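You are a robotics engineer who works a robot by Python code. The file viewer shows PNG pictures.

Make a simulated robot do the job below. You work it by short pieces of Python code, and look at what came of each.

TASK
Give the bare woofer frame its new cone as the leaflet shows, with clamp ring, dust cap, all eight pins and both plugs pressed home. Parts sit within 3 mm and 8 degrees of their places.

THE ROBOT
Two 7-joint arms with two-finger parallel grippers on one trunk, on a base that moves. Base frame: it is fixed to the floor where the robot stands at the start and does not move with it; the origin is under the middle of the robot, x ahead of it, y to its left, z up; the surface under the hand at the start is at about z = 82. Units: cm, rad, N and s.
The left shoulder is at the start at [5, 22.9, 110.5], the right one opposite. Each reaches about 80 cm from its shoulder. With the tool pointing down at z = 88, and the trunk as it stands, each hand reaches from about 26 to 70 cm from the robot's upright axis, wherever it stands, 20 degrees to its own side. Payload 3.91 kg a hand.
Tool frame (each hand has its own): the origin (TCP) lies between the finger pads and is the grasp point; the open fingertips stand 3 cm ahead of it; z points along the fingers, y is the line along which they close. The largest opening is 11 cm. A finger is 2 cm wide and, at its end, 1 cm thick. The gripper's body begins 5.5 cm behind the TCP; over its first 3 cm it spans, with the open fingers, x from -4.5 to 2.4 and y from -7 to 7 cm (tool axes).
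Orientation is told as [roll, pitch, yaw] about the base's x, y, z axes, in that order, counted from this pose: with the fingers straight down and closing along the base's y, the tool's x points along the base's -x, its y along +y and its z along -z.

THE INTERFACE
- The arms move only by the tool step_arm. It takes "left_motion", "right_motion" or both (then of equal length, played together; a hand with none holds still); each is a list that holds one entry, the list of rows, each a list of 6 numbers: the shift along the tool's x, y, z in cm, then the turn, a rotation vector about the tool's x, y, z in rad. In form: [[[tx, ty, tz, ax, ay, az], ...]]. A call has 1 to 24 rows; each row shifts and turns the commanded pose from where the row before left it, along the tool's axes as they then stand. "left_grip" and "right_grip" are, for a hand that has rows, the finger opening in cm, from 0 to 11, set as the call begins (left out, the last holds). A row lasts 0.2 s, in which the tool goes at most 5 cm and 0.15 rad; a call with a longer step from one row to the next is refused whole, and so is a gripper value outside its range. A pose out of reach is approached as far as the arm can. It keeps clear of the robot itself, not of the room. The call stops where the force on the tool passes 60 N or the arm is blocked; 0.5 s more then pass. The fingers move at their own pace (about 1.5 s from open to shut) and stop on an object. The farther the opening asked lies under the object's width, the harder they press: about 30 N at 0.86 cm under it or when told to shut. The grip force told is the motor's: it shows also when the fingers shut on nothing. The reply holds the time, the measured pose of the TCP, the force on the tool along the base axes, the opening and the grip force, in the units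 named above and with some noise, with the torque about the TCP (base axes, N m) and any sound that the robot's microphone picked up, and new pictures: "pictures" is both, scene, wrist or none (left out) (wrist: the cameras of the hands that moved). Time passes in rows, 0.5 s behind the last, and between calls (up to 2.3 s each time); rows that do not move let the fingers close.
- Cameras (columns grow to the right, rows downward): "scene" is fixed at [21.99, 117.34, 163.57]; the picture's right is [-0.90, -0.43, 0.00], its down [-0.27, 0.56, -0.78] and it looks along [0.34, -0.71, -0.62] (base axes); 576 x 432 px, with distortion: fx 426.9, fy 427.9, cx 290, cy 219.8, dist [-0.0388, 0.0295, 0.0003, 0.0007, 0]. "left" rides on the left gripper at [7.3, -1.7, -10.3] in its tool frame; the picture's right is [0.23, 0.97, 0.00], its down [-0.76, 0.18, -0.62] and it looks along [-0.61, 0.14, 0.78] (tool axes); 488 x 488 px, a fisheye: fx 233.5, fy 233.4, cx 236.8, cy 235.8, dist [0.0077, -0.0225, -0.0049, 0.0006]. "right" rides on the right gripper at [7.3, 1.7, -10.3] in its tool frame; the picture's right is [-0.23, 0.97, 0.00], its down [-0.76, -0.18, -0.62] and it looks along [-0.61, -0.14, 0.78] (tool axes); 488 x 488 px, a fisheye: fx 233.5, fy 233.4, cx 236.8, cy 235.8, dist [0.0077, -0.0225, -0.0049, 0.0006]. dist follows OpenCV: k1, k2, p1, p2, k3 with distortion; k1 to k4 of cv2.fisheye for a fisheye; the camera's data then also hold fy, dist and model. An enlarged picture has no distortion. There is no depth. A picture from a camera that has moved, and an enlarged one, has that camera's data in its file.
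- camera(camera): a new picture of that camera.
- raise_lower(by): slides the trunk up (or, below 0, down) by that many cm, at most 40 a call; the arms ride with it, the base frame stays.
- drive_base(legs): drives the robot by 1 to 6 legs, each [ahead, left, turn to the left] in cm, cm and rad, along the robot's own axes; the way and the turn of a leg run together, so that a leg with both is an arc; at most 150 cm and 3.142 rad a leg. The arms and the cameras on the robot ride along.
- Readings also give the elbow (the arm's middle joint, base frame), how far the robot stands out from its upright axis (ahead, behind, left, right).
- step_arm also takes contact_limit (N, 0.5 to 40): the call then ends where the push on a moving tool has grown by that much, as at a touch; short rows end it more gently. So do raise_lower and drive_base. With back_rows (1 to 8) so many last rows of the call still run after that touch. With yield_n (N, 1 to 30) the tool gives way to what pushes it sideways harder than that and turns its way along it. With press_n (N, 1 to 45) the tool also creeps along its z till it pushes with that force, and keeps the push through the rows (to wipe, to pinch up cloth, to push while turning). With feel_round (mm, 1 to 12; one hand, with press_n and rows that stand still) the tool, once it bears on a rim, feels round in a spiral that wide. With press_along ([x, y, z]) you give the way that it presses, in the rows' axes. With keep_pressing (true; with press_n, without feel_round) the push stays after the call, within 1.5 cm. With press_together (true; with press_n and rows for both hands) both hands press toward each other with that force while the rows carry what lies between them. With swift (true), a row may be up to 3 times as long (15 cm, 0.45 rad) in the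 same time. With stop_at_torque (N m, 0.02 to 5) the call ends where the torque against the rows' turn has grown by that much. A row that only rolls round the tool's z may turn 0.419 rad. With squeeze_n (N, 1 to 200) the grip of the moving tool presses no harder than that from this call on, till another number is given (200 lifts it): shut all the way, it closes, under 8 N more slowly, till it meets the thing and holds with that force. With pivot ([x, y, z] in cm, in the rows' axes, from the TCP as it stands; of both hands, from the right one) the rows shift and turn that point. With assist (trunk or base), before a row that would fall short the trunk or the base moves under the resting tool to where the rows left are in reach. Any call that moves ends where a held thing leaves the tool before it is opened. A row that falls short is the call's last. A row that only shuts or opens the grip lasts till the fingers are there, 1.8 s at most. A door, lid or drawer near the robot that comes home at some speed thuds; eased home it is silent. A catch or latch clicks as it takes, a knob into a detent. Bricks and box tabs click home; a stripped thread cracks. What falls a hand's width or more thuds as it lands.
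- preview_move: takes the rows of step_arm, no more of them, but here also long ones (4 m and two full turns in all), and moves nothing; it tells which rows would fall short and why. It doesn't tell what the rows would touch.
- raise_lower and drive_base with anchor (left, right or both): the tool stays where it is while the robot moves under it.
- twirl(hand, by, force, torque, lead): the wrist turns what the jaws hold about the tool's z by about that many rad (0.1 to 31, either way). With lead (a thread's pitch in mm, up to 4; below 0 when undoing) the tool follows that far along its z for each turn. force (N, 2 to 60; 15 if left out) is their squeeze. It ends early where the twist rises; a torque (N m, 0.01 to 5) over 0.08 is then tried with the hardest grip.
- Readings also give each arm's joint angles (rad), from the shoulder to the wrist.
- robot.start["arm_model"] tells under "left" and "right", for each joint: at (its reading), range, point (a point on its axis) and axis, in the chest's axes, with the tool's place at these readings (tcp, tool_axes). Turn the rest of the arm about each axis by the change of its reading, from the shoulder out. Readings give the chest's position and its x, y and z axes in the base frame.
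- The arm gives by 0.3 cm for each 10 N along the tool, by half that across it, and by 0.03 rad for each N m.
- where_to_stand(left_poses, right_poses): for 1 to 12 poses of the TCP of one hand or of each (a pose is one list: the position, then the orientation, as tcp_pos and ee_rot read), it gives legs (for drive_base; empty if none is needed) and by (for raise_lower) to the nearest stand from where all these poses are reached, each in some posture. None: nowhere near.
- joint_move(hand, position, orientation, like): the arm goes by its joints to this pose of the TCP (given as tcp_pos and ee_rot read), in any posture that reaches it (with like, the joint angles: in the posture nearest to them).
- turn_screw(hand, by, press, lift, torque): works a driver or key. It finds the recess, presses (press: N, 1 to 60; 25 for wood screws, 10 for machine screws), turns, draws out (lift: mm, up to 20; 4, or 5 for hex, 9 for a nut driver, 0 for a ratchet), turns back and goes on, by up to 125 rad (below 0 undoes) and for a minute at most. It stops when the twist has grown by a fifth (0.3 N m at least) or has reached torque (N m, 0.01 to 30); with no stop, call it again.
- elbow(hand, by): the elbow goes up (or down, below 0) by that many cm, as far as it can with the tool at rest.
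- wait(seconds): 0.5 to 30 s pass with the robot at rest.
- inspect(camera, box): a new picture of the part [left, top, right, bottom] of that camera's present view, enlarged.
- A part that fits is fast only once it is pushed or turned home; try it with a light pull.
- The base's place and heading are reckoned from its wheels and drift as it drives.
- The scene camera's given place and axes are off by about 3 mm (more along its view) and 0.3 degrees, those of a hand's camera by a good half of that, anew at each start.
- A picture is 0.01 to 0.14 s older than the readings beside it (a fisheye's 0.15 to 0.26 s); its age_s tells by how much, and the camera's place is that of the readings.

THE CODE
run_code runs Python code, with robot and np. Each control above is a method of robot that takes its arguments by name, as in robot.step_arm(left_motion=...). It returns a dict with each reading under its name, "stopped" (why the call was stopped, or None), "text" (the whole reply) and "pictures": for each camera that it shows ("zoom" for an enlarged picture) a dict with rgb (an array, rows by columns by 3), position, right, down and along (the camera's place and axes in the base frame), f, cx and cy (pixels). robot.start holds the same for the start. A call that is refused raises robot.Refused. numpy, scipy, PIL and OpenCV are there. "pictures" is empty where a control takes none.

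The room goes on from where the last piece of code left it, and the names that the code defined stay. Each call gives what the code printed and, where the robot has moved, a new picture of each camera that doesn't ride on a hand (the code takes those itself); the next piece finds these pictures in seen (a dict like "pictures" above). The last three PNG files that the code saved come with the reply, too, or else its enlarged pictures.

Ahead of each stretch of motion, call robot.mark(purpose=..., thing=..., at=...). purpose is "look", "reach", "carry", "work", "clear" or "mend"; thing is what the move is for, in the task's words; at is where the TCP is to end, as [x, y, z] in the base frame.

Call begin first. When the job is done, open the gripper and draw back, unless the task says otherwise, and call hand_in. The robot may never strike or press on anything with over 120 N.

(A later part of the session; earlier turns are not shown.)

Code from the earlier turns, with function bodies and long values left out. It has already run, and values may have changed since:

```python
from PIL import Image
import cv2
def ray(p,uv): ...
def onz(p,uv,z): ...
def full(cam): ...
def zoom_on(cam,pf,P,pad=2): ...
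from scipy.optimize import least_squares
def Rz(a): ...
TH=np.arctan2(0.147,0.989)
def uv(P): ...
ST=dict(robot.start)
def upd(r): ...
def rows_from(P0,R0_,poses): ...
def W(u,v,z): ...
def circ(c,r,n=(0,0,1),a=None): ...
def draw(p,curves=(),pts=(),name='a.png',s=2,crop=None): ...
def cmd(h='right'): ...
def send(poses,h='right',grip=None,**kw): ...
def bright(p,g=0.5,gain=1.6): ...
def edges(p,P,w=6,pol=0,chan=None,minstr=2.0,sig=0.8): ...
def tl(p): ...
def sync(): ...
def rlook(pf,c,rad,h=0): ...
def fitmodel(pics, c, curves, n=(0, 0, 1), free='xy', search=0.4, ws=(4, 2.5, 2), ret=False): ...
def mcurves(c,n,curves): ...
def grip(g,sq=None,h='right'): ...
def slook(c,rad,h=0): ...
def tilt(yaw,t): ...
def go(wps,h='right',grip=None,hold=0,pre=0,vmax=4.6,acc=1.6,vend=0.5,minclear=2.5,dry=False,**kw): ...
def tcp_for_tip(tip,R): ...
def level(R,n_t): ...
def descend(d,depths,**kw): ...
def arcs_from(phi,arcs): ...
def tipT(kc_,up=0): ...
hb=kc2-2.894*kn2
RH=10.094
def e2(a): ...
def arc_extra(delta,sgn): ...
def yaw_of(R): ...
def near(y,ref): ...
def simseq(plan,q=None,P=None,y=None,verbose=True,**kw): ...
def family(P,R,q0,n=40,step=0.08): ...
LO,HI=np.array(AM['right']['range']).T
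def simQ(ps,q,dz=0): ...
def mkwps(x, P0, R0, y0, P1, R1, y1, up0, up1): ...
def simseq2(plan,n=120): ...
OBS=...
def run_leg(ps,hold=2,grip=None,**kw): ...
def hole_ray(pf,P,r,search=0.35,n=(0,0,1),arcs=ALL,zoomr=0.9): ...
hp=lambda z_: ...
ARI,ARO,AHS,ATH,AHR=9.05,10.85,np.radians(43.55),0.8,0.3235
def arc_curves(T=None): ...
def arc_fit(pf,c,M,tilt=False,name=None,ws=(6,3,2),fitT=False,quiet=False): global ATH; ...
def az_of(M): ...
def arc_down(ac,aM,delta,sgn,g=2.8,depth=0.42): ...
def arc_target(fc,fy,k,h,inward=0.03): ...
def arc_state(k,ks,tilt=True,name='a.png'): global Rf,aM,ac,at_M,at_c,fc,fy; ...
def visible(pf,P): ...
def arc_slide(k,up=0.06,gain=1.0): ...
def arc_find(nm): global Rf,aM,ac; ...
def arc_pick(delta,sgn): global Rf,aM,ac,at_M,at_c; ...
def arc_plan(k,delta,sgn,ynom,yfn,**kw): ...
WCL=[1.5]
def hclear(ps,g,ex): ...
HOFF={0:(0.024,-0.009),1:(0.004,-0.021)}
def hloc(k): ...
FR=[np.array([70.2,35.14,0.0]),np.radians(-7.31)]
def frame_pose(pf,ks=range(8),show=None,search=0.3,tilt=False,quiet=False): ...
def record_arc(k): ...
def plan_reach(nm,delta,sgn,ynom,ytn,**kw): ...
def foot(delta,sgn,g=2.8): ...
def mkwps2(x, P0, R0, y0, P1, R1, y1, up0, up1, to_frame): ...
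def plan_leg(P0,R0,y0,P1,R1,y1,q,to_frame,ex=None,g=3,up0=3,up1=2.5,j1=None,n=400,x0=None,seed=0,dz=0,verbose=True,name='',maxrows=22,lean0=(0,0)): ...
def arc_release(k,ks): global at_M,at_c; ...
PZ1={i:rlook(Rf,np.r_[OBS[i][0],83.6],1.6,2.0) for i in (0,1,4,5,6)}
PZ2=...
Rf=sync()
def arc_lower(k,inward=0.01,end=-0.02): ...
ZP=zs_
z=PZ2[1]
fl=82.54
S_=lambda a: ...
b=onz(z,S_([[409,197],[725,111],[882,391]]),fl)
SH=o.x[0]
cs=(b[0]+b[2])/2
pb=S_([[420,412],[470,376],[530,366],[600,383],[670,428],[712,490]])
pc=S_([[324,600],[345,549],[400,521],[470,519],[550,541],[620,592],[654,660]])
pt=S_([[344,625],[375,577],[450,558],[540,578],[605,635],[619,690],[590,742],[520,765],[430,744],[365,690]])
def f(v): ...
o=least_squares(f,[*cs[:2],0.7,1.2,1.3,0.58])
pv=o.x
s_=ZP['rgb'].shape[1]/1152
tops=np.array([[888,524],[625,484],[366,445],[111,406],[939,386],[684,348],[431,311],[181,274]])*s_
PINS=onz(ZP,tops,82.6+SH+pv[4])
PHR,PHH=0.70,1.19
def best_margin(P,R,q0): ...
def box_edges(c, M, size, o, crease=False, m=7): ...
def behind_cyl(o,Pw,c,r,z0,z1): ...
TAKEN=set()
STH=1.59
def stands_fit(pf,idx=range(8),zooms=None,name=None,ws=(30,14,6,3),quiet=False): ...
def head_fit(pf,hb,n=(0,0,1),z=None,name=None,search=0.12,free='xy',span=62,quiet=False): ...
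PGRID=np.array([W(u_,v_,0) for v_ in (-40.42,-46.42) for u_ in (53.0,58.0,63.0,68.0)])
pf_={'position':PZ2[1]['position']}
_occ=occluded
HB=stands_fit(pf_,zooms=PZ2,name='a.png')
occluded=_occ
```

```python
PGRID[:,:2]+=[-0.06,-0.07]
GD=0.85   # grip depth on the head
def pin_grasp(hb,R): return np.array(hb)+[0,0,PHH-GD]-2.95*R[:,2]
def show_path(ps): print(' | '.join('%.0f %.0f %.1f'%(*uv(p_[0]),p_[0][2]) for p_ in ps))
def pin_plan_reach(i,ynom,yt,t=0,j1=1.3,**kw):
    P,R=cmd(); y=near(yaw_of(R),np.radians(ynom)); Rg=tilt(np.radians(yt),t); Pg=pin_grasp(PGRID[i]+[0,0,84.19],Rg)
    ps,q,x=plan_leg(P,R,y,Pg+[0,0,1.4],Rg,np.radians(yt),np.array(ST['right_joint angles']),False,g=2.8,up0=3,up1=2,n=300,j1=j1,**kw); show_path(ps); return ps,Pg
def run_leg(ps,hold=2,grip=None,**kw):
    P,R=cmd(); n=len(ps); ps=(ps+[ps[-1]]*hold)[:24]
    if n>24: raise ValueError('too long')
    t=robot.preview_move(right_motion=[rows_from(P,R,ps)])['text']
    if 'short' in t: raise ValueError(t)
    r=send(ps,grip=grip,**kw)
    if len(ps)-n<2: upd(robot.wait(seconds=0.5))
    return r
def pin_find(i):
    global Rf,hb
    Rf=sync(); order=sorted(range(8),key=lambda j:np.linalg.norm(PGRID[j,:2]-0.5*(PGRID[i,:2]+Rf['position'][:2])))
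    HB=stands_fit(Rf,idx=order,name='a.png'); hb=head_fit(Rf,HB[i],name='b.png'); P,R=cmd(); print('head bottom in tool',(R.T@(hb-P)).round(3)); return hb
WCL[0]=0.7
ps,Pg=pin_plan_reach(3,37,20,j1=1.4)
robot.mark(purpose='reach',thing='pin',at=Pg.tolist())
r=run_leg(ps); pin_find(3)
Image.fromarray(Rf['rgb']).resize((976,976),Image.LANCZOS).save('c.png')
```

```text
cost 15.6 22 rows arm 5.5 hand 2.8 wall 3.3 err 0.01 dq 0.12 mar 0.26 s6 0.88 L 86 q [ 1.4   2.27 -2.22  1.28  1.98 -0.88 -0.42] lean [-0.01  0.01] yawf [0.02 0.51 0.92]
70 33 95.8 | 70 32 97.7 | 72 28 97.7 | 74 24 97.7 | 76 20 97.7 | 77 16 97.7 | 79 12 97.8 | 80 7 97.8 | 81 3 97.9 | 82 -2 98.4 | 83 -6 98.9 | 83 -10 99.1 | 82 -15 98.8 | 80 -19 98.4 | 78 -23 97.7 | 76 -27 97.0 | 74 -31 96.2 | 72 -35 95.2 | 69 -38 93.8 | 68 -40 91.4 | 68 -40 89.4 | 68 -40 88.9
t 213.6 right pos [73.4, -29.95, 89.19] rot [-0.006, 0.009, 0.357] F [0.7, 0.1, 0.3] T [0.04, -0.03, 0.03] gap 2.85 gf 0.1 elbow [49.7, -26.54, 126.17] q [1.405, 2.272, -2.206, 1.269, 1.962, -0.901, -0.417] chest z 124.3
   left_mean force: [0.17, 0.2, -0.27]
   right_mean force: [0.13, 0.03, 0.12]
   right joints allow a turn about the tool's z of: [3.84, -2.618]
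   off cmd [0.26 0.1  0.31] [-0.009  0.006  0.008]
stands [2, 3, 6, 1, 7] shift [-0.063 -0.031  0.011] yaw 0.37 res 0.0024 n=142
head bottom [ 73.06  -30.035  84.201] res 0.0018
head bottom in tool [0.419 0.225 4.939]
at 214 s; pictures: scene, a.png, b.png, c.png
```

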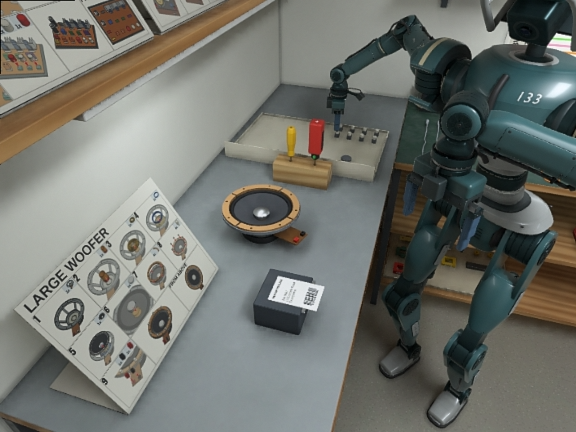

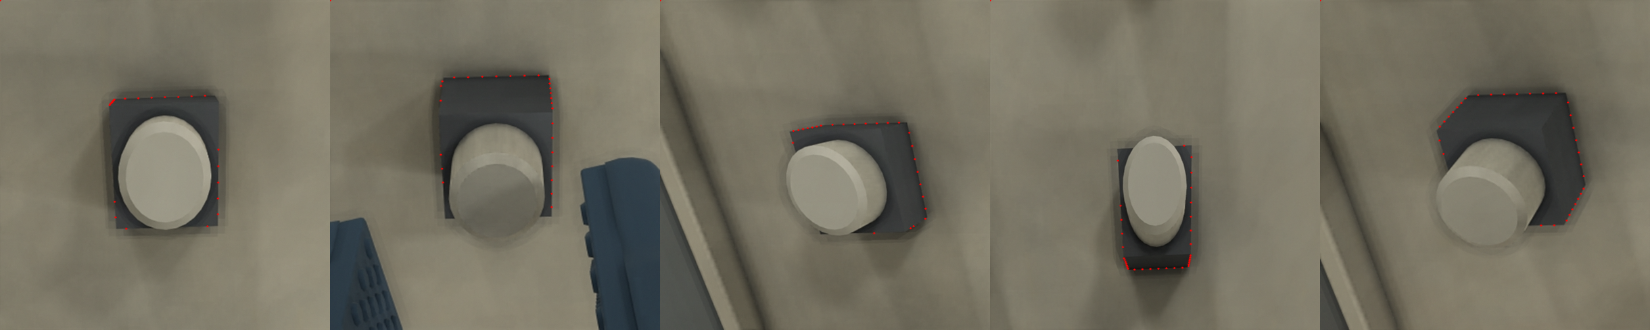

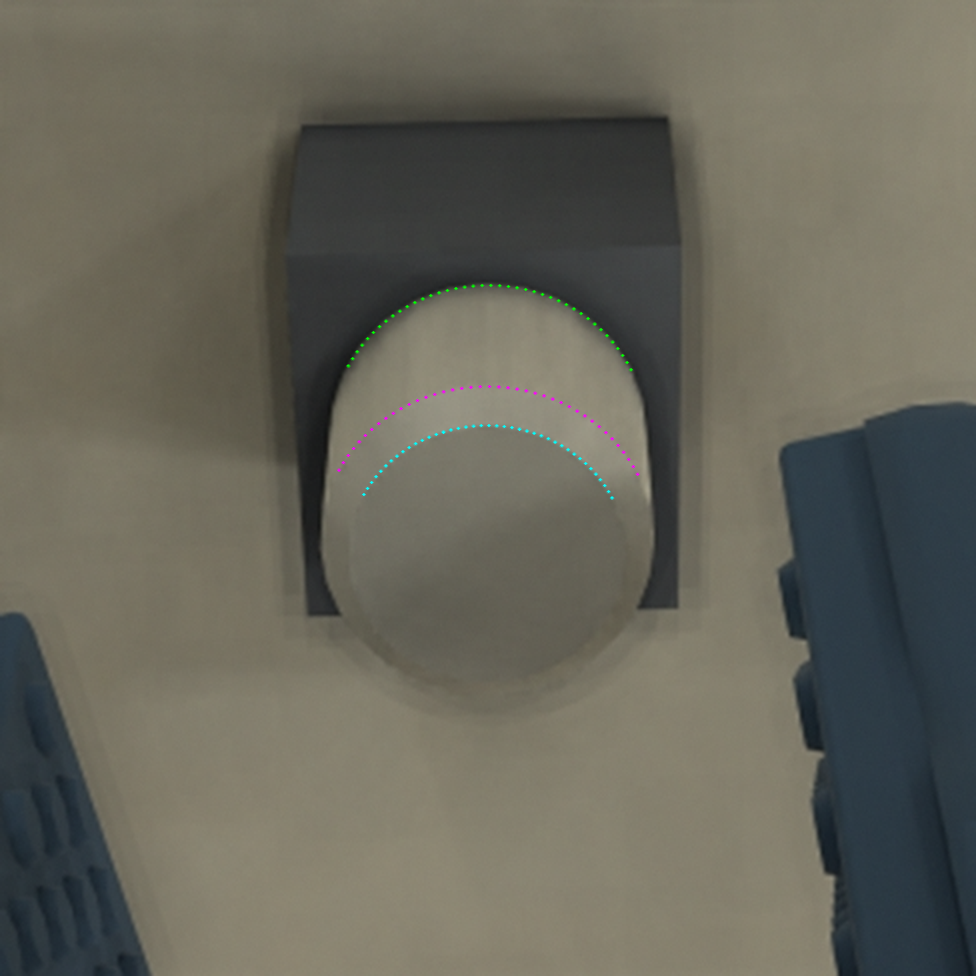

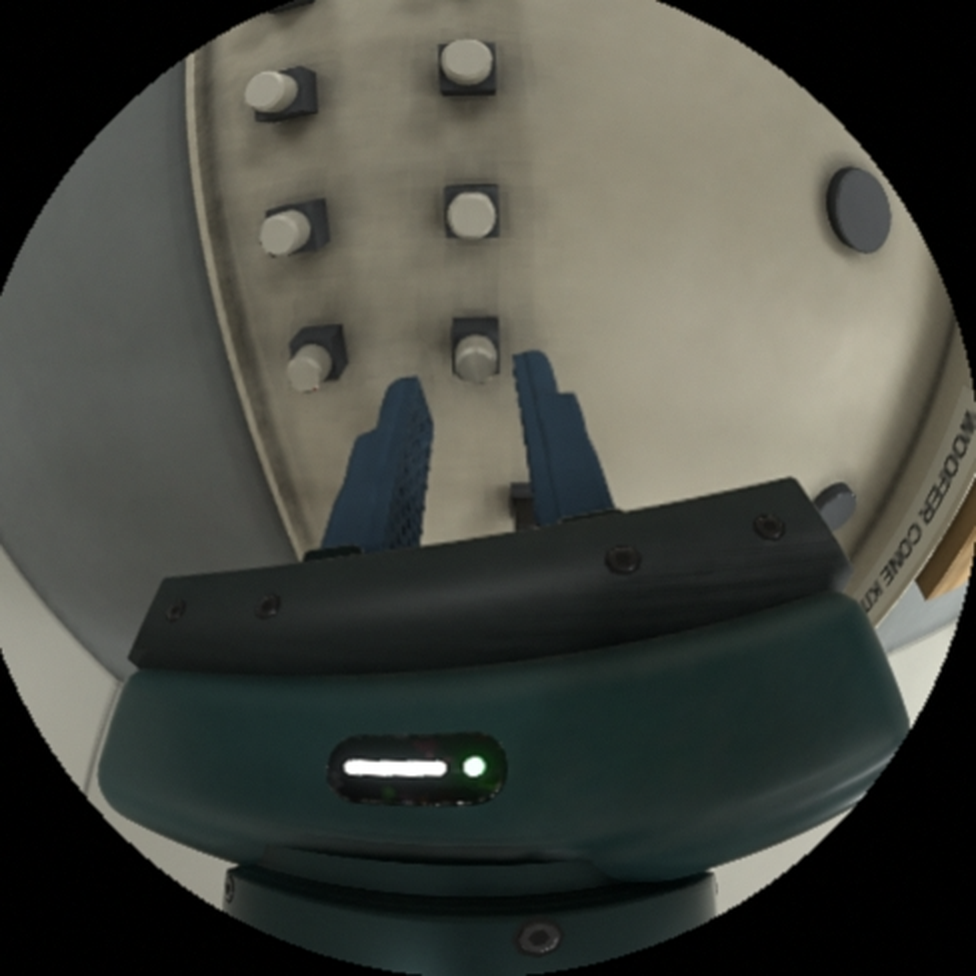

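```python
def pin_pick(i,yt,t=0,sq=35):
    global pin_t,pin_n,Rf,hb
    Rg=tilt(np.radians(yt),t); Pg=pin_grasp(hb,Rg); P,R=cmd(); h=P[2]-Pg[2]
    robot.mark(purpose='reach',thing='pin',at=Pg.tolist())
    r=send([(Pg+[0,0,h*f_],Rg) for f_ in (0.7,0.35,0.1,0,0,0)],contact_limit=3)
    pin_find(i); P,R=cmd(); e=R.T@(hb-P)-Rg.T@(hb-Pg); print('error',e.round(3))
    if r['stopped'] or abs(e[1])>0.16 or abs(e[0])>0.3 or abs(e[2])>0.22: print('NOT CLOSING'); return False
    return pin_close(i,sq)
def pin_close(i,sq=35):
    global pin_t,pin_n,Rf,hb
    r=grip(0,sq); pin_find(i); P,R=cmd(); pin_t=R.T@(hb-P); pin_n=R.T@[0,0,1.]; TAKEN.add(i); OBS[i]=(OBS[i][0],1.2,84.2)
    return 1.15<r['right_finger_gap']<1.45
def hole_nom(fc,fy,k,w=0.4):
    a=fy+np.pi/8+k*np.pi/4; return np.r_[fc[:2]+(RH+w*HOFF[k][0])*e2(a)+w*HOFF[k][1]*e2(a+np.pi/2),91.8+fc[2]]
SHL=1.5
def pin_plan_carry(k,ynom,yf,t=0,j1=1.3,**kw):
    P,R=cmd(); y=near(yaw_of(R),np.radians(ynom)); Rp=level(tilt(np.radians(yf),t),pin_n); Pp=hole_nom(FR[0],FR[1],k)+[0,0,SHL+1.2]-Rp@pin_t
    ex=np.array([pin_t-SHL*pin_n])
    ps,q,x=plan_leg(P,R,y,Pp,Rp,np.radians(yf),np.array(ST['right_joint angles']),True,ex=ex,g=1.4,up0=3.2,up1=1.2,n=300,j1=j1,**kw); show_path(ps); return ps,Pp
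if pin_pick(3,20): ps,Pp=pin_plan_carry(3,20,90)
```

```text
t 215.1 right pos [72.75, -30.07, 87.57] rot [0.003, -0.005, 0.349] F [0.1, 0.4, 0.0] T [-0.02, 0.04, 0.02] gap 2.85 gf 0.0 elbow [49.81, -26.52, 125.18] q [1.452, 2.279, -2.26, 1.264, 1.96, -0.867, -0.422] chest z 124.3
   left_mean force: [-0.07, -0.05, 0.0]
   right_mean force: [0.09, 0.08, -0.31]
   right joints allow a turn about the tool's z of: [3.84, -2.618]
   off cmd [-0.31 -0.03  0.08] [ 0.005 -0.004 -0.   ]
stands [2, 3, 6, 1, 7] shift [-0.031 -0.054 -0.014] yaw 0.49 res 0.0018 n=148
head bottom [ 73.093 -30.048  84.176] res 0.0024
head bottom in tool [-0.139 -0.076  3.382]
error [-0.113 -0.052  0.067]
t 215.9 right pos [72.75, -30.06, 87.58] rot [0.003, -0.005, 0.349] F [-0.5, -0.4, -0.4] T [-0.02, 0.02, 0.0] gap 1.27 gf 30.4 elbow [49.81, -26.52, 125.18] q [1.452, 2.279, -2.26, 1.264, 1.96, -0.867, -0.422] chest z 124.3
   left_mean force: [0.18, 0.0, 0.16]
   right_mean force: [0.18, -0.08, -0.06]
   right joints allow a turn about the tool's z of: [3.84, -2.618]
   off cmd [-0.17 -0.01  0.02] [-0.002  0.002  0.   ]
stands [2, 3, 6, 1, 7] shift [-0.029 -0.047 -0.013] yaw 0.48 res 0.0018 n=127
head bottom [ 73.09  -29.992  84.177] res 0.0029
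head bottom in tool [-0.151 -0.031  3.392]
 cost 15.1 22 rows arm 6.0 hand 2.8 wall 3.1 err 0.00 dq 0.11 mar 0.24 s6 0.89 L 84 q [ 1.28  0.87 -1.38  1.52  1.39 -1.52  0.18] lean [ 0.02 -0.01] yawf [0.3  0.7  0.86]
68 -40 88.8 | 68 -40 91.1 | 69 -38 92.6 | 71 -35 93.7 | 73 -31 94.8 | 75 -28 95.9 | 78 -24 97.0 | 80 -20 97.9 | 81 -16 98.6 | 83 -11 99.1 | 83 -7 99.4 | 83 -2 99.5 | 82 2 99.5 | 81 7 99.5 | 79 11 99.5 | 77 15 99.5 | 74 19 99.5 | 72 23 99.4 | 70 26 99.3 | 67 29 99.2 | 67 31 98.4 | 67 31 97.9
at 216 s; pictures: scene, a.png, b.png
```

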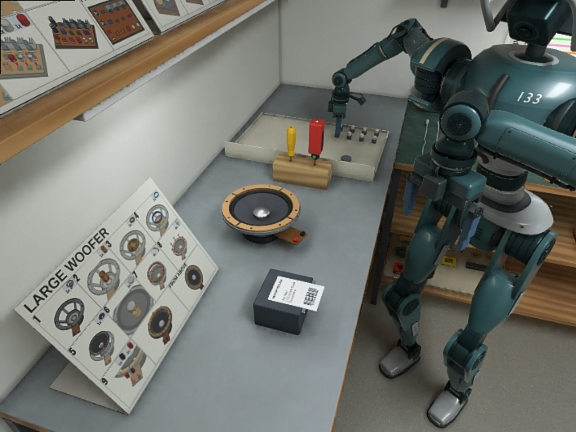

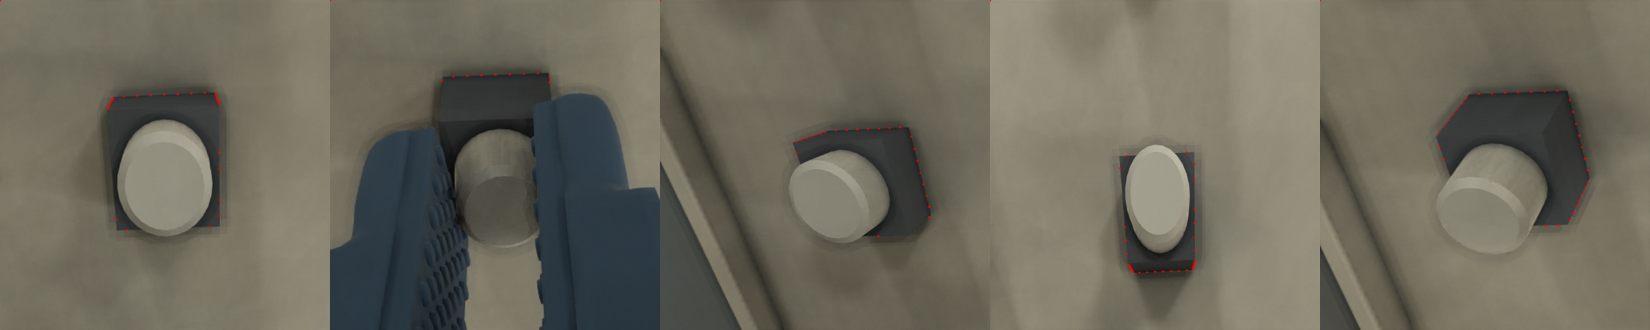

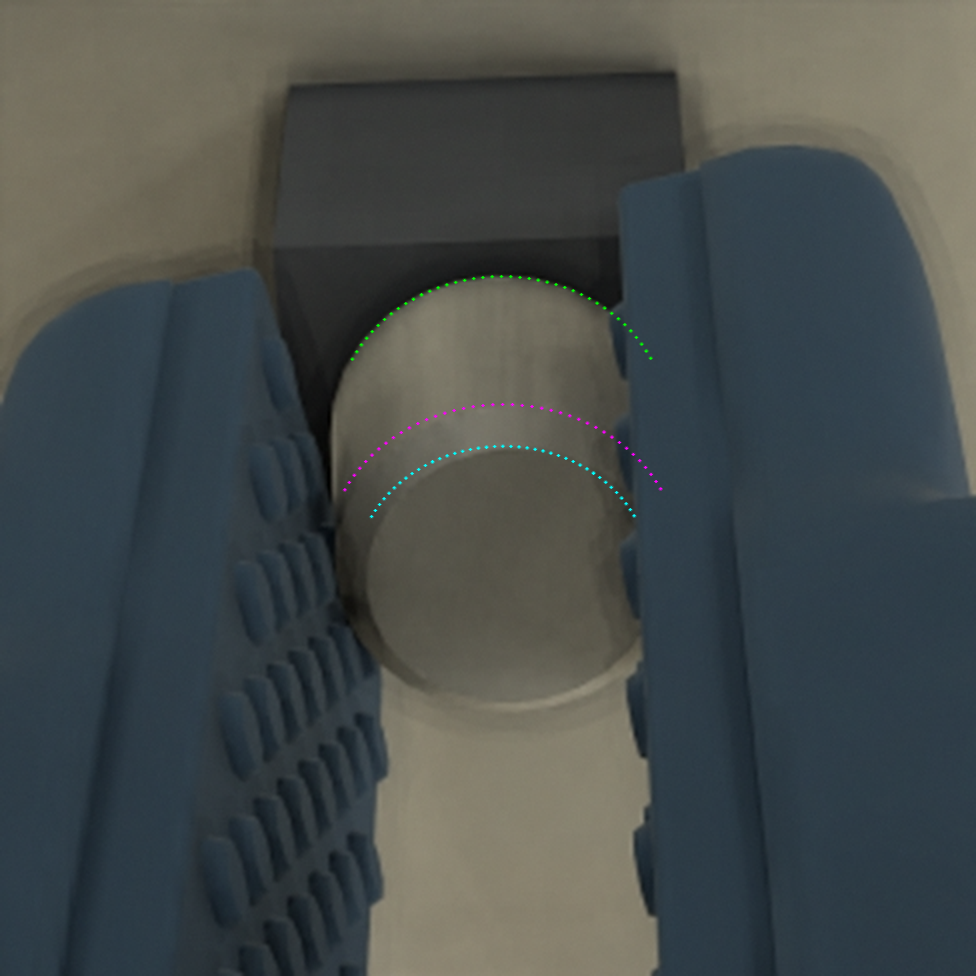

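```python
robot.mark(purpose='carry',thing='pin',at=(Pp-[0,0,SHL+1.2]).tolist())
r=run_leg(ps)
Rf=sync(); P,R=cmd(); Image.fromarray(Rf['rgb']).resize((976,976),Image.LANCZOS).save('b.png')
fc,fy=frame_pose(Rf,show='c.png')
hbw=P+R@pin_t; zP=rlook(Rf,hbw-[0,0,2.8],0.9,4.0); draw(zP,[circ(hbw,0.7),circ(hbw-[0,0,SHL],0.24),circ(hole_nom(fc,fy,3,1),AHR)],[],'a.png')
```

```text
t 220.8 right pos [61.37, 40.02, 97.82] rot [0.004, -0.007, 1.57] F [0.1, -1.5, -0.1] T [-0.03, -0.03, 0.01] gap 1.27 gf 30.3 elbow [65.59, 10.03, 118.82] q [1.319, 0.869, -1.433, 1.52, 1.415, -1.499, 0.187] chest z 124.2
   left_mean force: [0.02, 0.21, -0.52]
   right_mean force: [0.18, -0.01, 0.04]
   right joints allow a turn about the tool's z of: [2.793, -3.142]
   off cmd [-0.06  0.05 -0.07] [-0.    -0.    -0.001]
frame from holes [0, 1, 3, 4, 5, 6, 7] [70.181 35.036 -0.165] yaw -7.17  res 0.0123
at 221 s; pictures: scene, b.png, c.png, a.png
```

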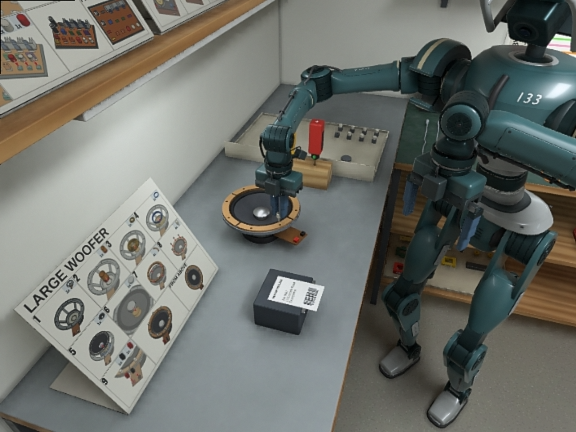

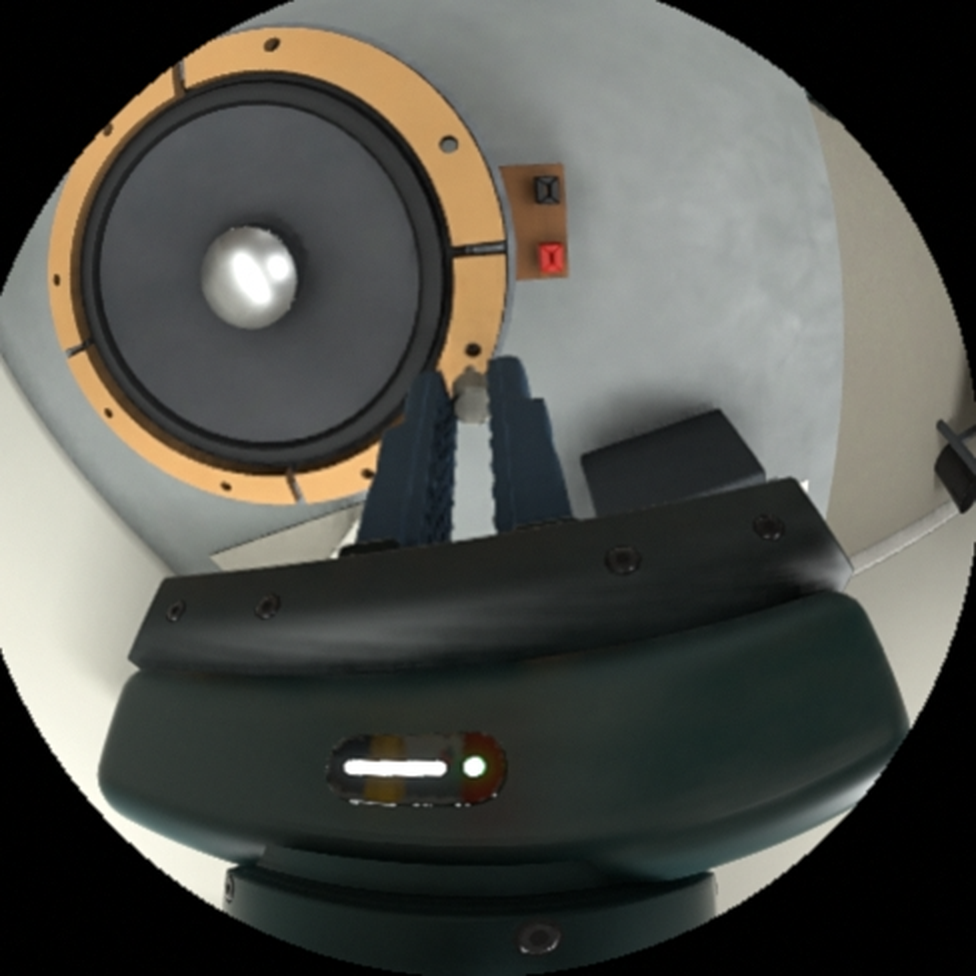

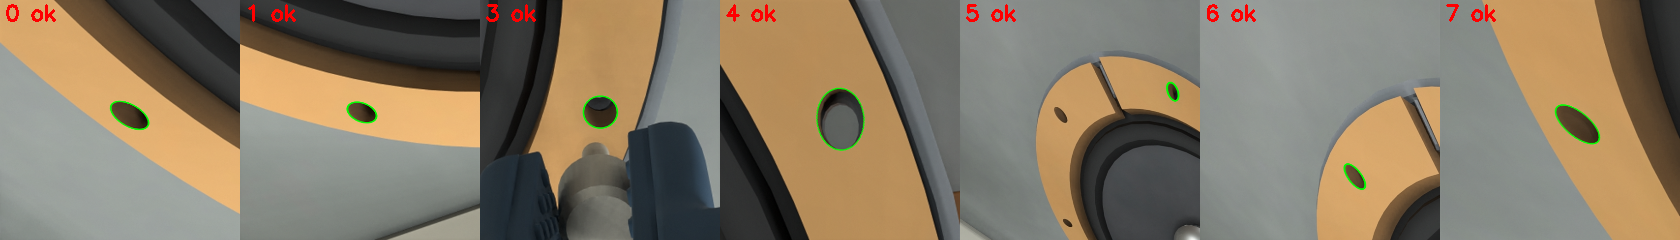

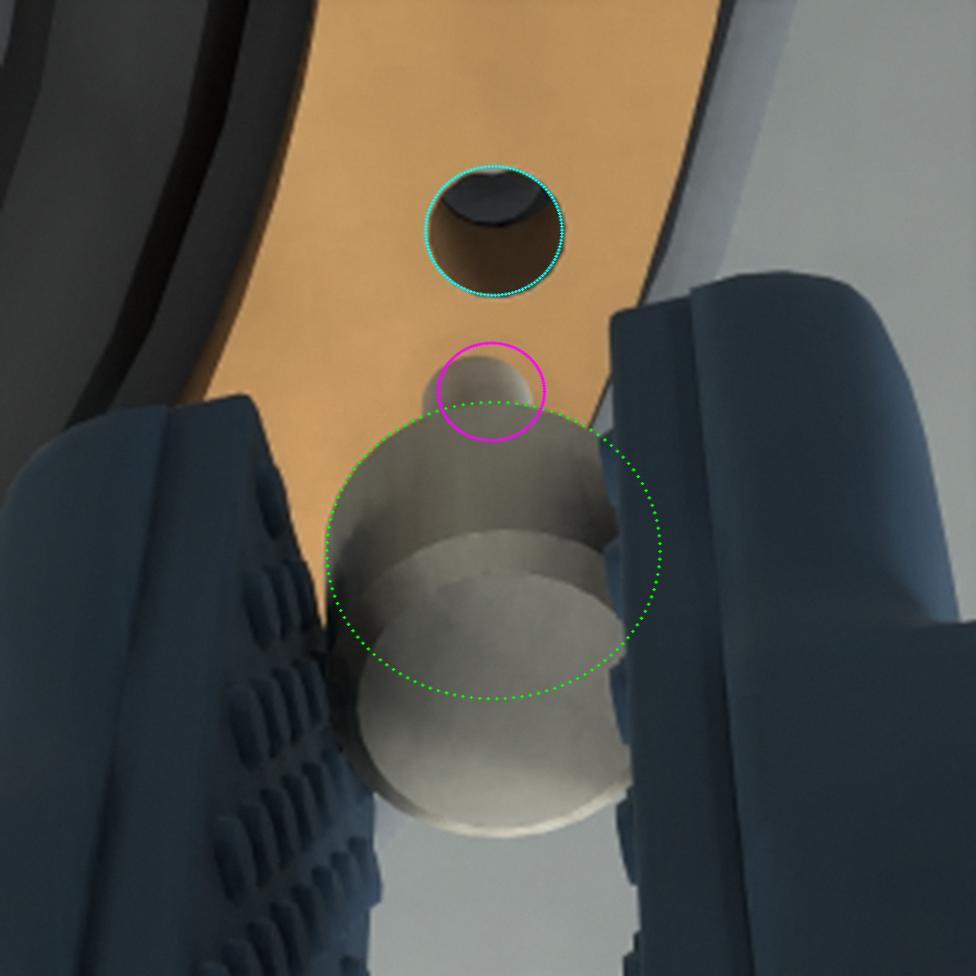

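```python
z=slook(hbw-[0,0,1.5],1.5,2.0); ZS=z; draw(bright(z,0.8,1.2),[circ(hbw,0.7)[::4],circ(hbw-[0,0,1.5],0.24)[::10],circ(hole_nom(fc,fy,3,1),AHR)[::8]],[],'b.png')
def pin_inhand(c_t,n_t,name='a.png',L=None,free='xyn',fitL=False):
    pf=full('right'); zz=tl(zoom_on('right',tl(pf),np.vstack([circ(c_t+1.2*n_t,0.9,n_t),circ(c_t-1.6*n_t,0.5,n_t)])))
    return zz
zz=pin_inhand(pin_t,pin_n); draw(zz,[circ(pin_t,0.7,pin_n,np.radians([0,10,20,30,90]))],[],'a.png')
```

```text
at 221 s; pictures: b.png, a.png
```

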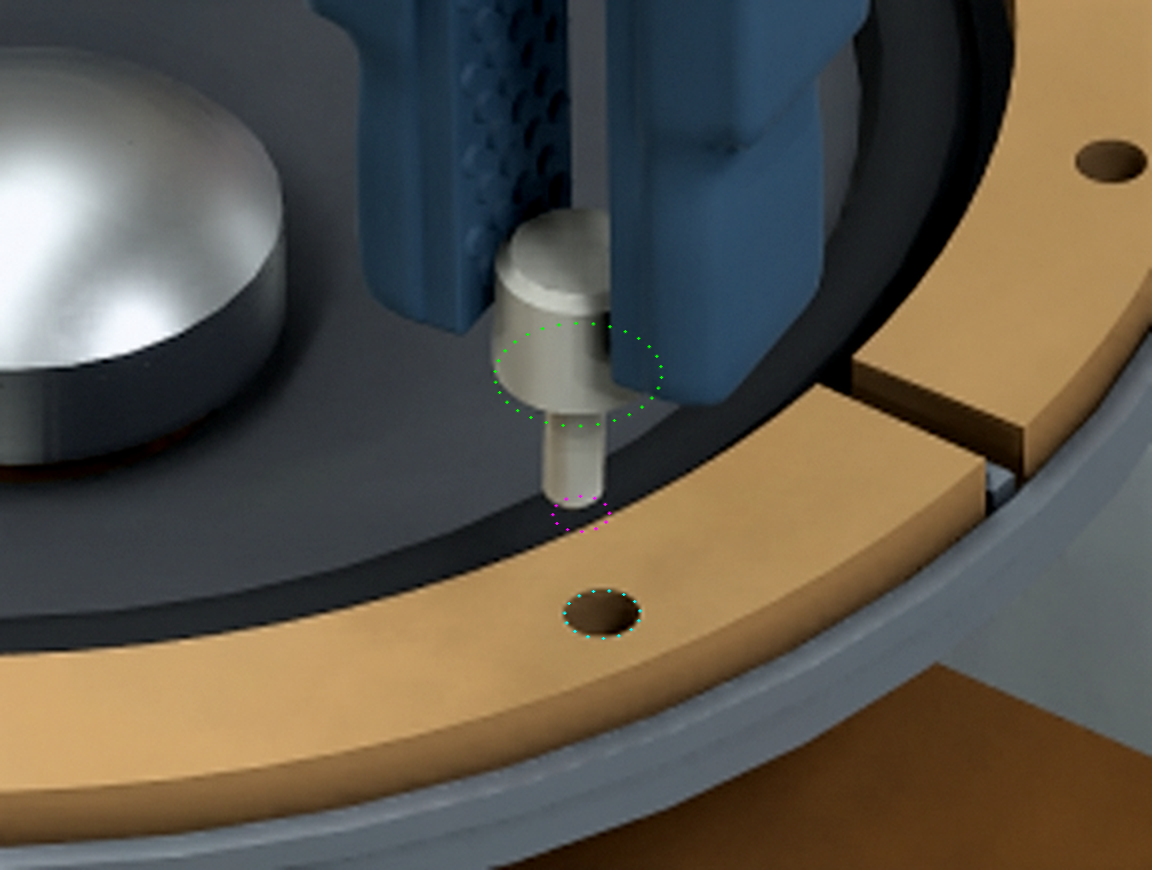

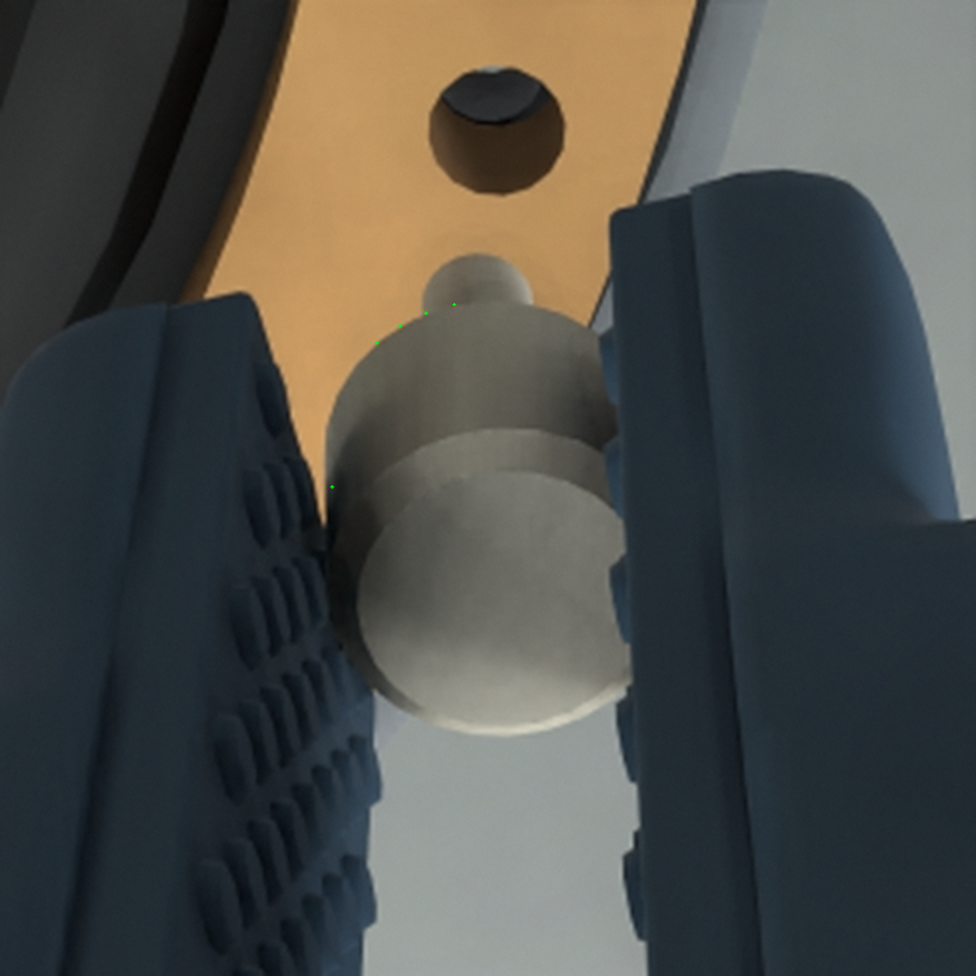

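```python
SHL,SHR=1.36,0.25
def pin_inhand(c_t,n_t,name='a.png',L=None,ret=False):
    L=L or SHL; pf=full('right'); zz=tl(zoom_on('right',tl(pf),np.vstack([circ(c_t+1.2*n_t,0.9,n_t),circ(c_t-1.6*n_t,0.5,n_t)])))
    Mh=[(0.70,0,((-45,-35),(20,68))),(0.70,1.08,((-45,45),)),(0.58,1.19,((-55,100),)),(0.70,1.08,((135,200),))]
    c,n,res=fitmodel(zz,c_t,Mh,n=n_t,free='xyn',search=0,ws=(7,4,2.5,2))
    tip,_,res2=fitmodel(zz,c-L*n,[(SHR,0,((-80,55),))],n=n,free='xy',search=0.1,ws=(4,2.5,2))
    n2=(c+0.6*n-tip)/np.linalg.norm(c+0.6*n-tip)
    if name: draw(zz,mcurves(c,n,Mh)+mcurves(tip,n,[(SHR,0,((-80,55),))]),[],name)
    print('head',c.round(3),'n',n.round(3),'res %.4f'%res,'| tip',tip.round(3),'res %.4f'%res2,'n from tip',n2.round(3))
    return c,n2,tip
for L_ in (1.3,1.36,1.42): c_,n_,tip_=pin_inhand(pin_t,pin_n,L=L_)
```

```text
head [-0.156 -0.041  3.392] n [-0.015  0.043 -0.999] res 0.0015 | tip [-0.1   -0.095  4.691] res 0.0008 n from tip [-0.034  0.042 -0.999]
head [-0.156 -0.041  3.392] n [-0.015  0.044 -0.999] res 0.0016 | tip [-0.128 -0.102  4.751] res 0.0007 n from tip [-0.019  0.044 -0.999]
head [-0.156 -0.042  3.392] n [-0.015  0.044 -0.999] res 0.0016 | tip [-0.155 -0.109  4.811] res 0.0007 n from tip [-0.005  0.047 -0.999]
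at 221 s; pictures: a.png
```

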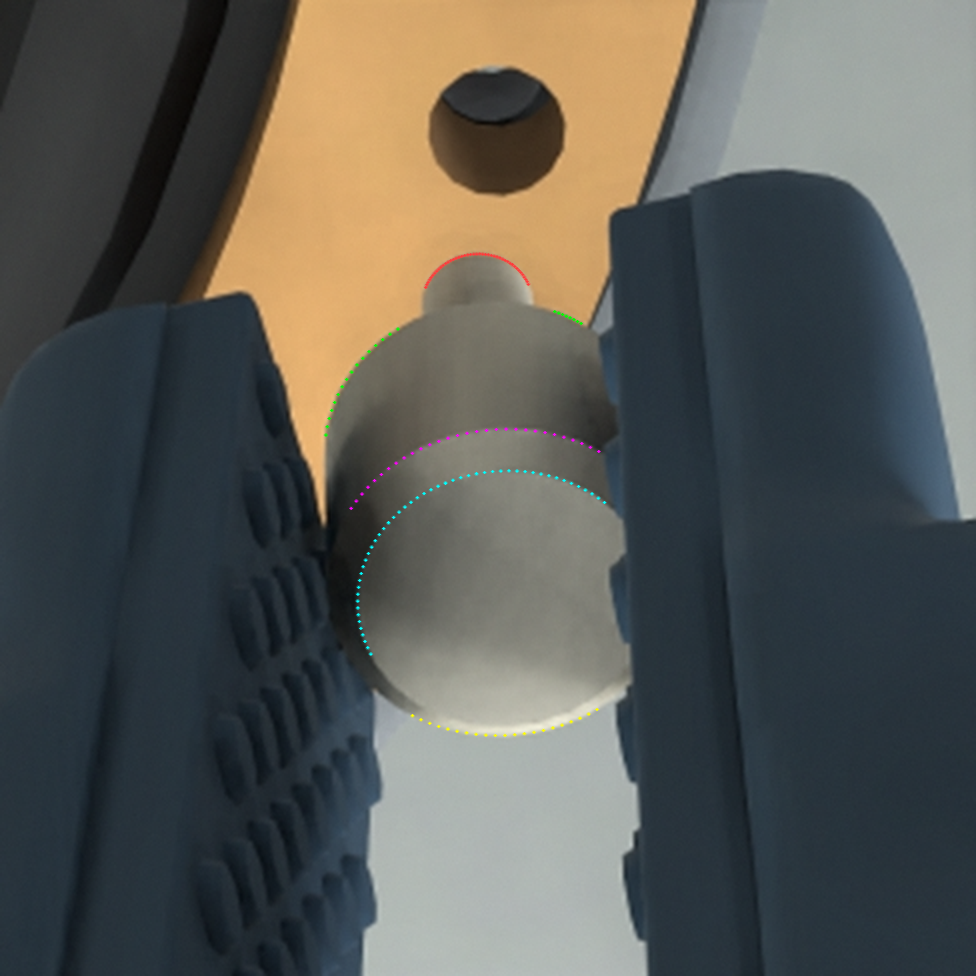

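```python
SHL=1.38
pin_t,pin_n,tip_t=pin_inhand(pin_t,pin_n,name=None)
def pin_state(k,name='a.png',refit=True):
    global Rf,fc,fy,pin_t,pin_n,tip_t,perr
    Rf=sync(); P,R=cmd(); fc,fy=frame_pose(Rf,ks=[j for j in range(8) if j!=k],show='c.png')
    if refit: pin_t,pin_n,tip_t=pin_inhand(pin_t,pin_n,name=name)
    H=hole_nom(fc,fy,k); tw=P+R@tip_t; perr=tw-H
    print('tip rel hole',perr.round(3),'axis',(R@pin_n).round(3),'head over arc %.3f'%((P+R@pin_t)[2]-H[2]))
def pin_over(k,h=0.4):
    P,R=cmd(); R1=level(R,pin_n); P1=hole_nom(fc,fy,k)+[0,0,h]-R1@tip_t
    return go([(P1,R1)],hold=2)
r=pin_over(3); pin_state(3)
```

```text
head [-0.156 -0.041  3.392] n [-0.015  0.044 -0.999] res 0.0014 | tip [-0.137 -0.105  4.771] res 0.0009 n from tip [-0.014  0.045 -0.999]
t 221.7 right pos [61.44, 39.74, 96.86] rot [0.043, -0.013, 1.569] F [0.4, -1.0, 0.9] T [0.03, -0.01, 0.01] gap 1.27 gf 30.3 elbow [65.42, 9.51, 118.79] q [1.292, 0.88, -1.424, 1.508, 1.438, -1.47, 0.162] chest z 124.2
   left_mean force: [-0.04, 0.03, -0.06]
   right_mean force: [-0.08, 0.02, 0.15]
   right joints allow a turn about the tool's z of: [2.793, -3.142]
   off cmd [-0.09 -0.08  0.06] [-0.001 -0.002 -0.002]
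frame from holes [0, 1, 4, 5, 6, 7] [70.111 35.214 -0.034] yaw -7.27  res 0.0223
head [-0.155 -0.041  3.392] n [-0.015  0.044 -0.999] res 0.0016 | tip [-0.135 -0.104  4.771] res 0.0005 n from tip [-0.015  0.045 -0.999]
tip rel hole [ 0.044 -0.019  0.385] axis [-0.    -0.003  1.   ] head over arc 1.765
at 222 s; pictures: scene, c.png, a.png
```

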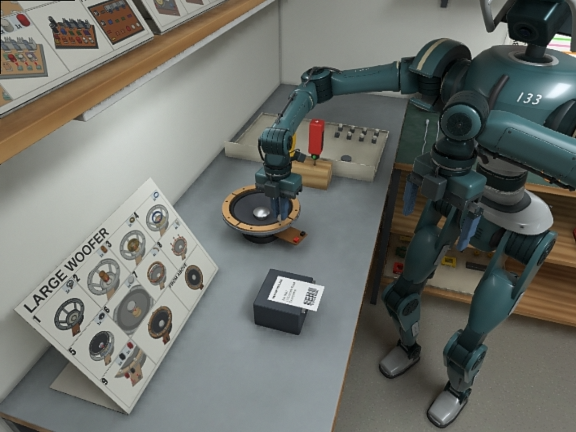

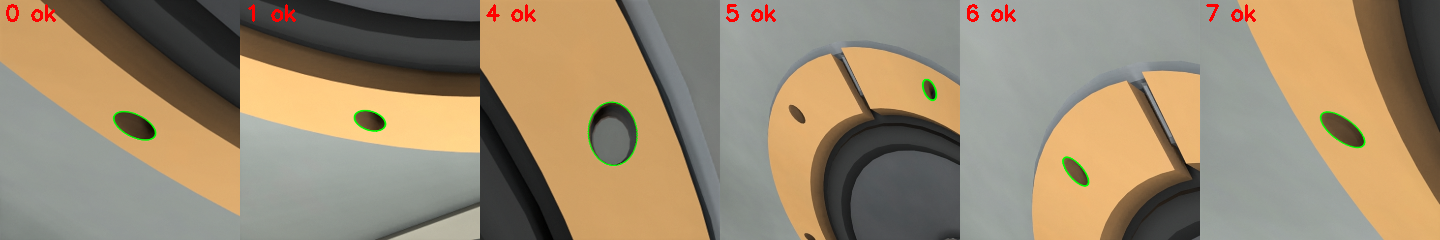

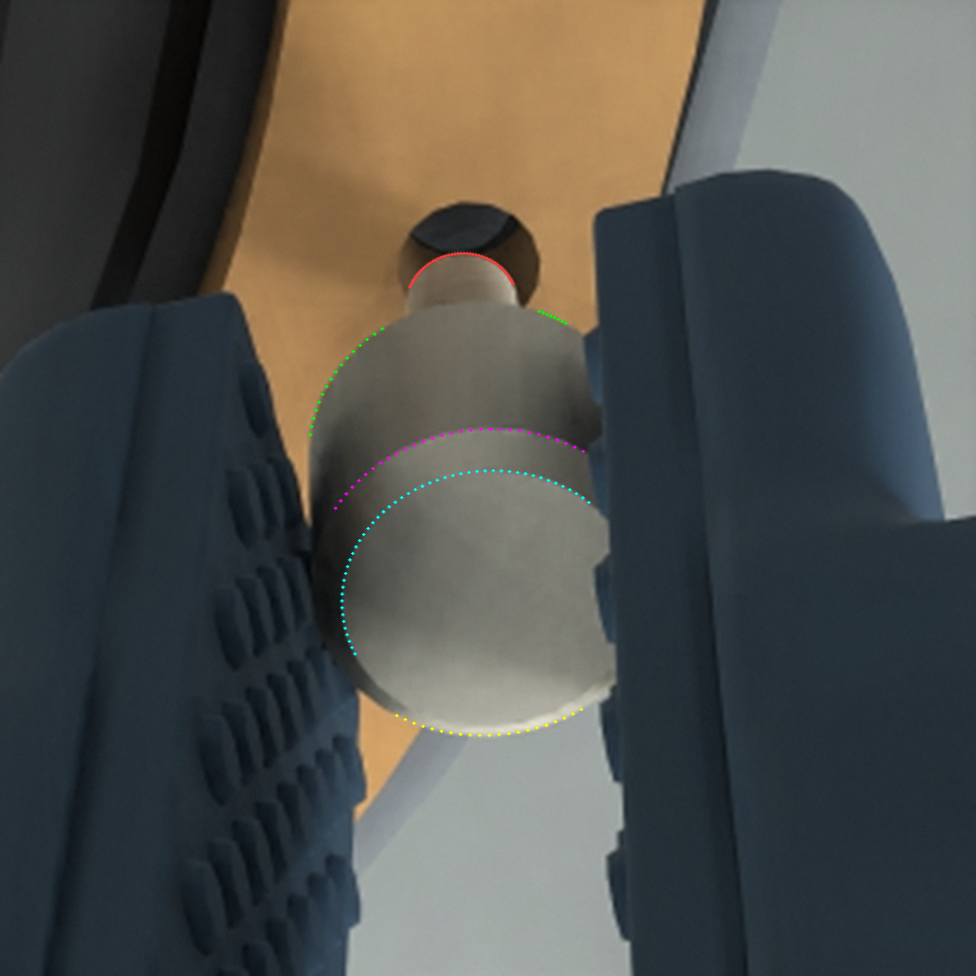

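```python
def pin_in(k,cl=4,gain=1.0):
    P,R=cmd(); D=perr[2]+SHL
    robot.mark(purpose='work',thing='pin',at=(P-[0,0,D]).tolist())
    zs=list(np.arange(0.12,D+0.05,0.22))+[D+0.08]*2
    return descend(-perr[:2]*gain,zs,contact_limit=cl)
r=pin_in(3); pin_state(3,refit=False)
P,R=cmd(); z=rlook(Rf,P+R@pin_t-[0,0,0.6],1.3,1.8); Image.fromarray(z['rgb']).resize((700,700),Image.LANCZOS).save('a.png')
z=slook(P+R@pin_t-[0,0,1.5],1.5,2.0); Image.fromarray(z['rgb']).resize((900,680),Image.LANCZOS).save('b.png')
```

```text
t 223.6 right pos [61.5, 39.79, 95.86] rot [0.044, -0.012, 1.571] F [0.4, 0.6, -3.5] T [0.04, 0.02, 0.01] gap 1.27 gf 30.1 elbow [65.36, 9.96, 118.04] q [1.274, 0.873, -1.426, 1.496, 1.428, -1.454, 0.157] chest z 124.2
   right joints allow a turn about the tool's z of: [2.793, -3.142]
   stopped in row 7 (right hand): the force on the tool changed by as much as was asked; the commanded pose now lies on the row's line, as far along as the tool got
frame from holes [0, 1, 4, 5, 6, 7] [70.152 35.203  0.128] yaw -7.17  res 0.0119
tip rel hole [ 0.017  0.024 -0.689] axis [-0.002  0.001  1.   ] head over arc 0.692
at 224 s; pictures: scene, c.png, a.png, b.png
```

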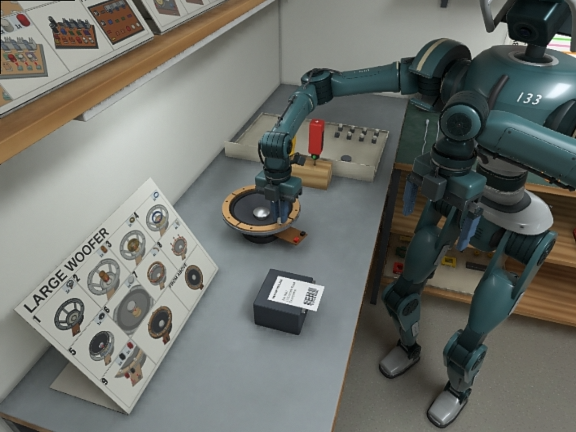

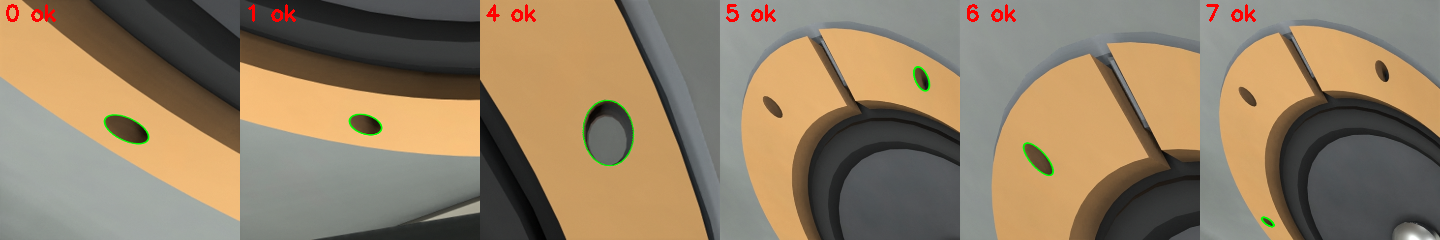

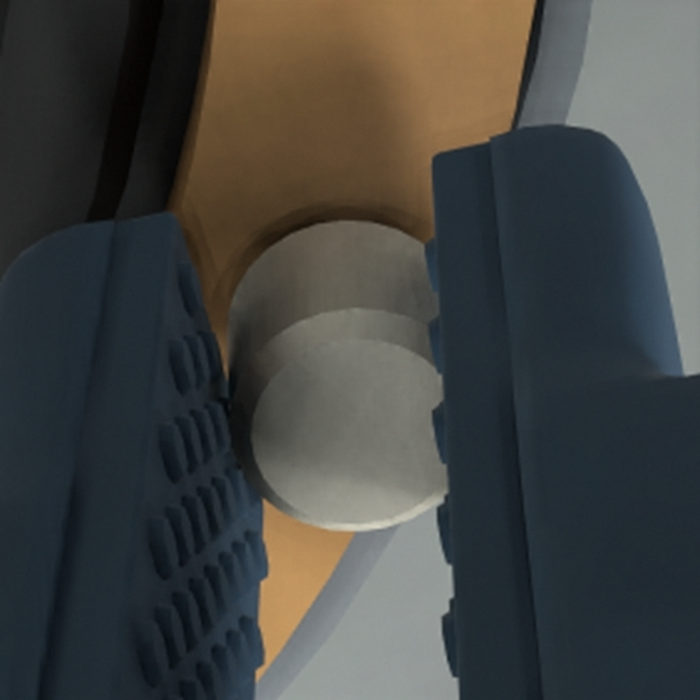

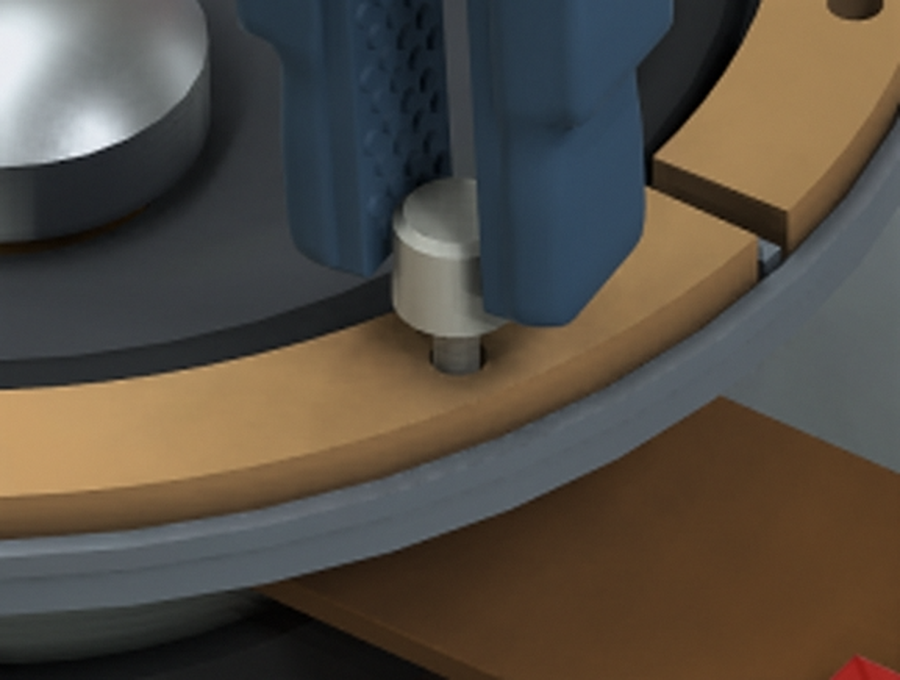

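```python
r=descend([0,0],[0.15,0.3,0.45,0.6,0.75,0.9,1.0,1.0,1.0],contact_limit=16)
pin_state(3,refit=True)
P,R=cmd(); z=slook(P+R@pin_t-[0,0,1.5],1.5,2.0); Image.fromarray(z['rgb']).resize((900,680),Image.LANCZOS).save('b.png')
```

```text
t 225.5 right pos [61.56, 39.9, 95.54] rot [0.047, -0.012, 1.569] F [0.5, -2.7, 8.5] T [-0.1, 0.03, 0.0] gap 1.27 gf 29.7 elbow [64.99, 10.05, 118.14] q [1.265, 0.867, -1.424, 1.482, 1.429, -1.447, 0.148] chest z 124.3
   left_mean force: [0.1, -0.16, 0.17]
   right_mean force: [-0.32, -2.05, 8.15]
   right joints allow a turn about the tool's z of: [2.793, -3.142]
   off cmd [ 0.05 -0.11  0.53] [-0.002  0.004 -0.001]
frame from holes [0, 1, 4, 5, 7] [70.066 35.29  -0.052] yaw -7.10  res 0.0131
head [-0.166 -0.045  3.392] n [-0.005  0.047 -0.999] res 0.0019 | tip [-0.256 -0.115  4.771] res 0.0069 n from tip [ 0.044  0.049 -0.998]
tip rel hole [ 0.042  0.157 -0.991] axis [-0.003 -0.059  0.998] head over arc 0.387
at 226 s; pictures: scene, c.png, a.png, b.png
```

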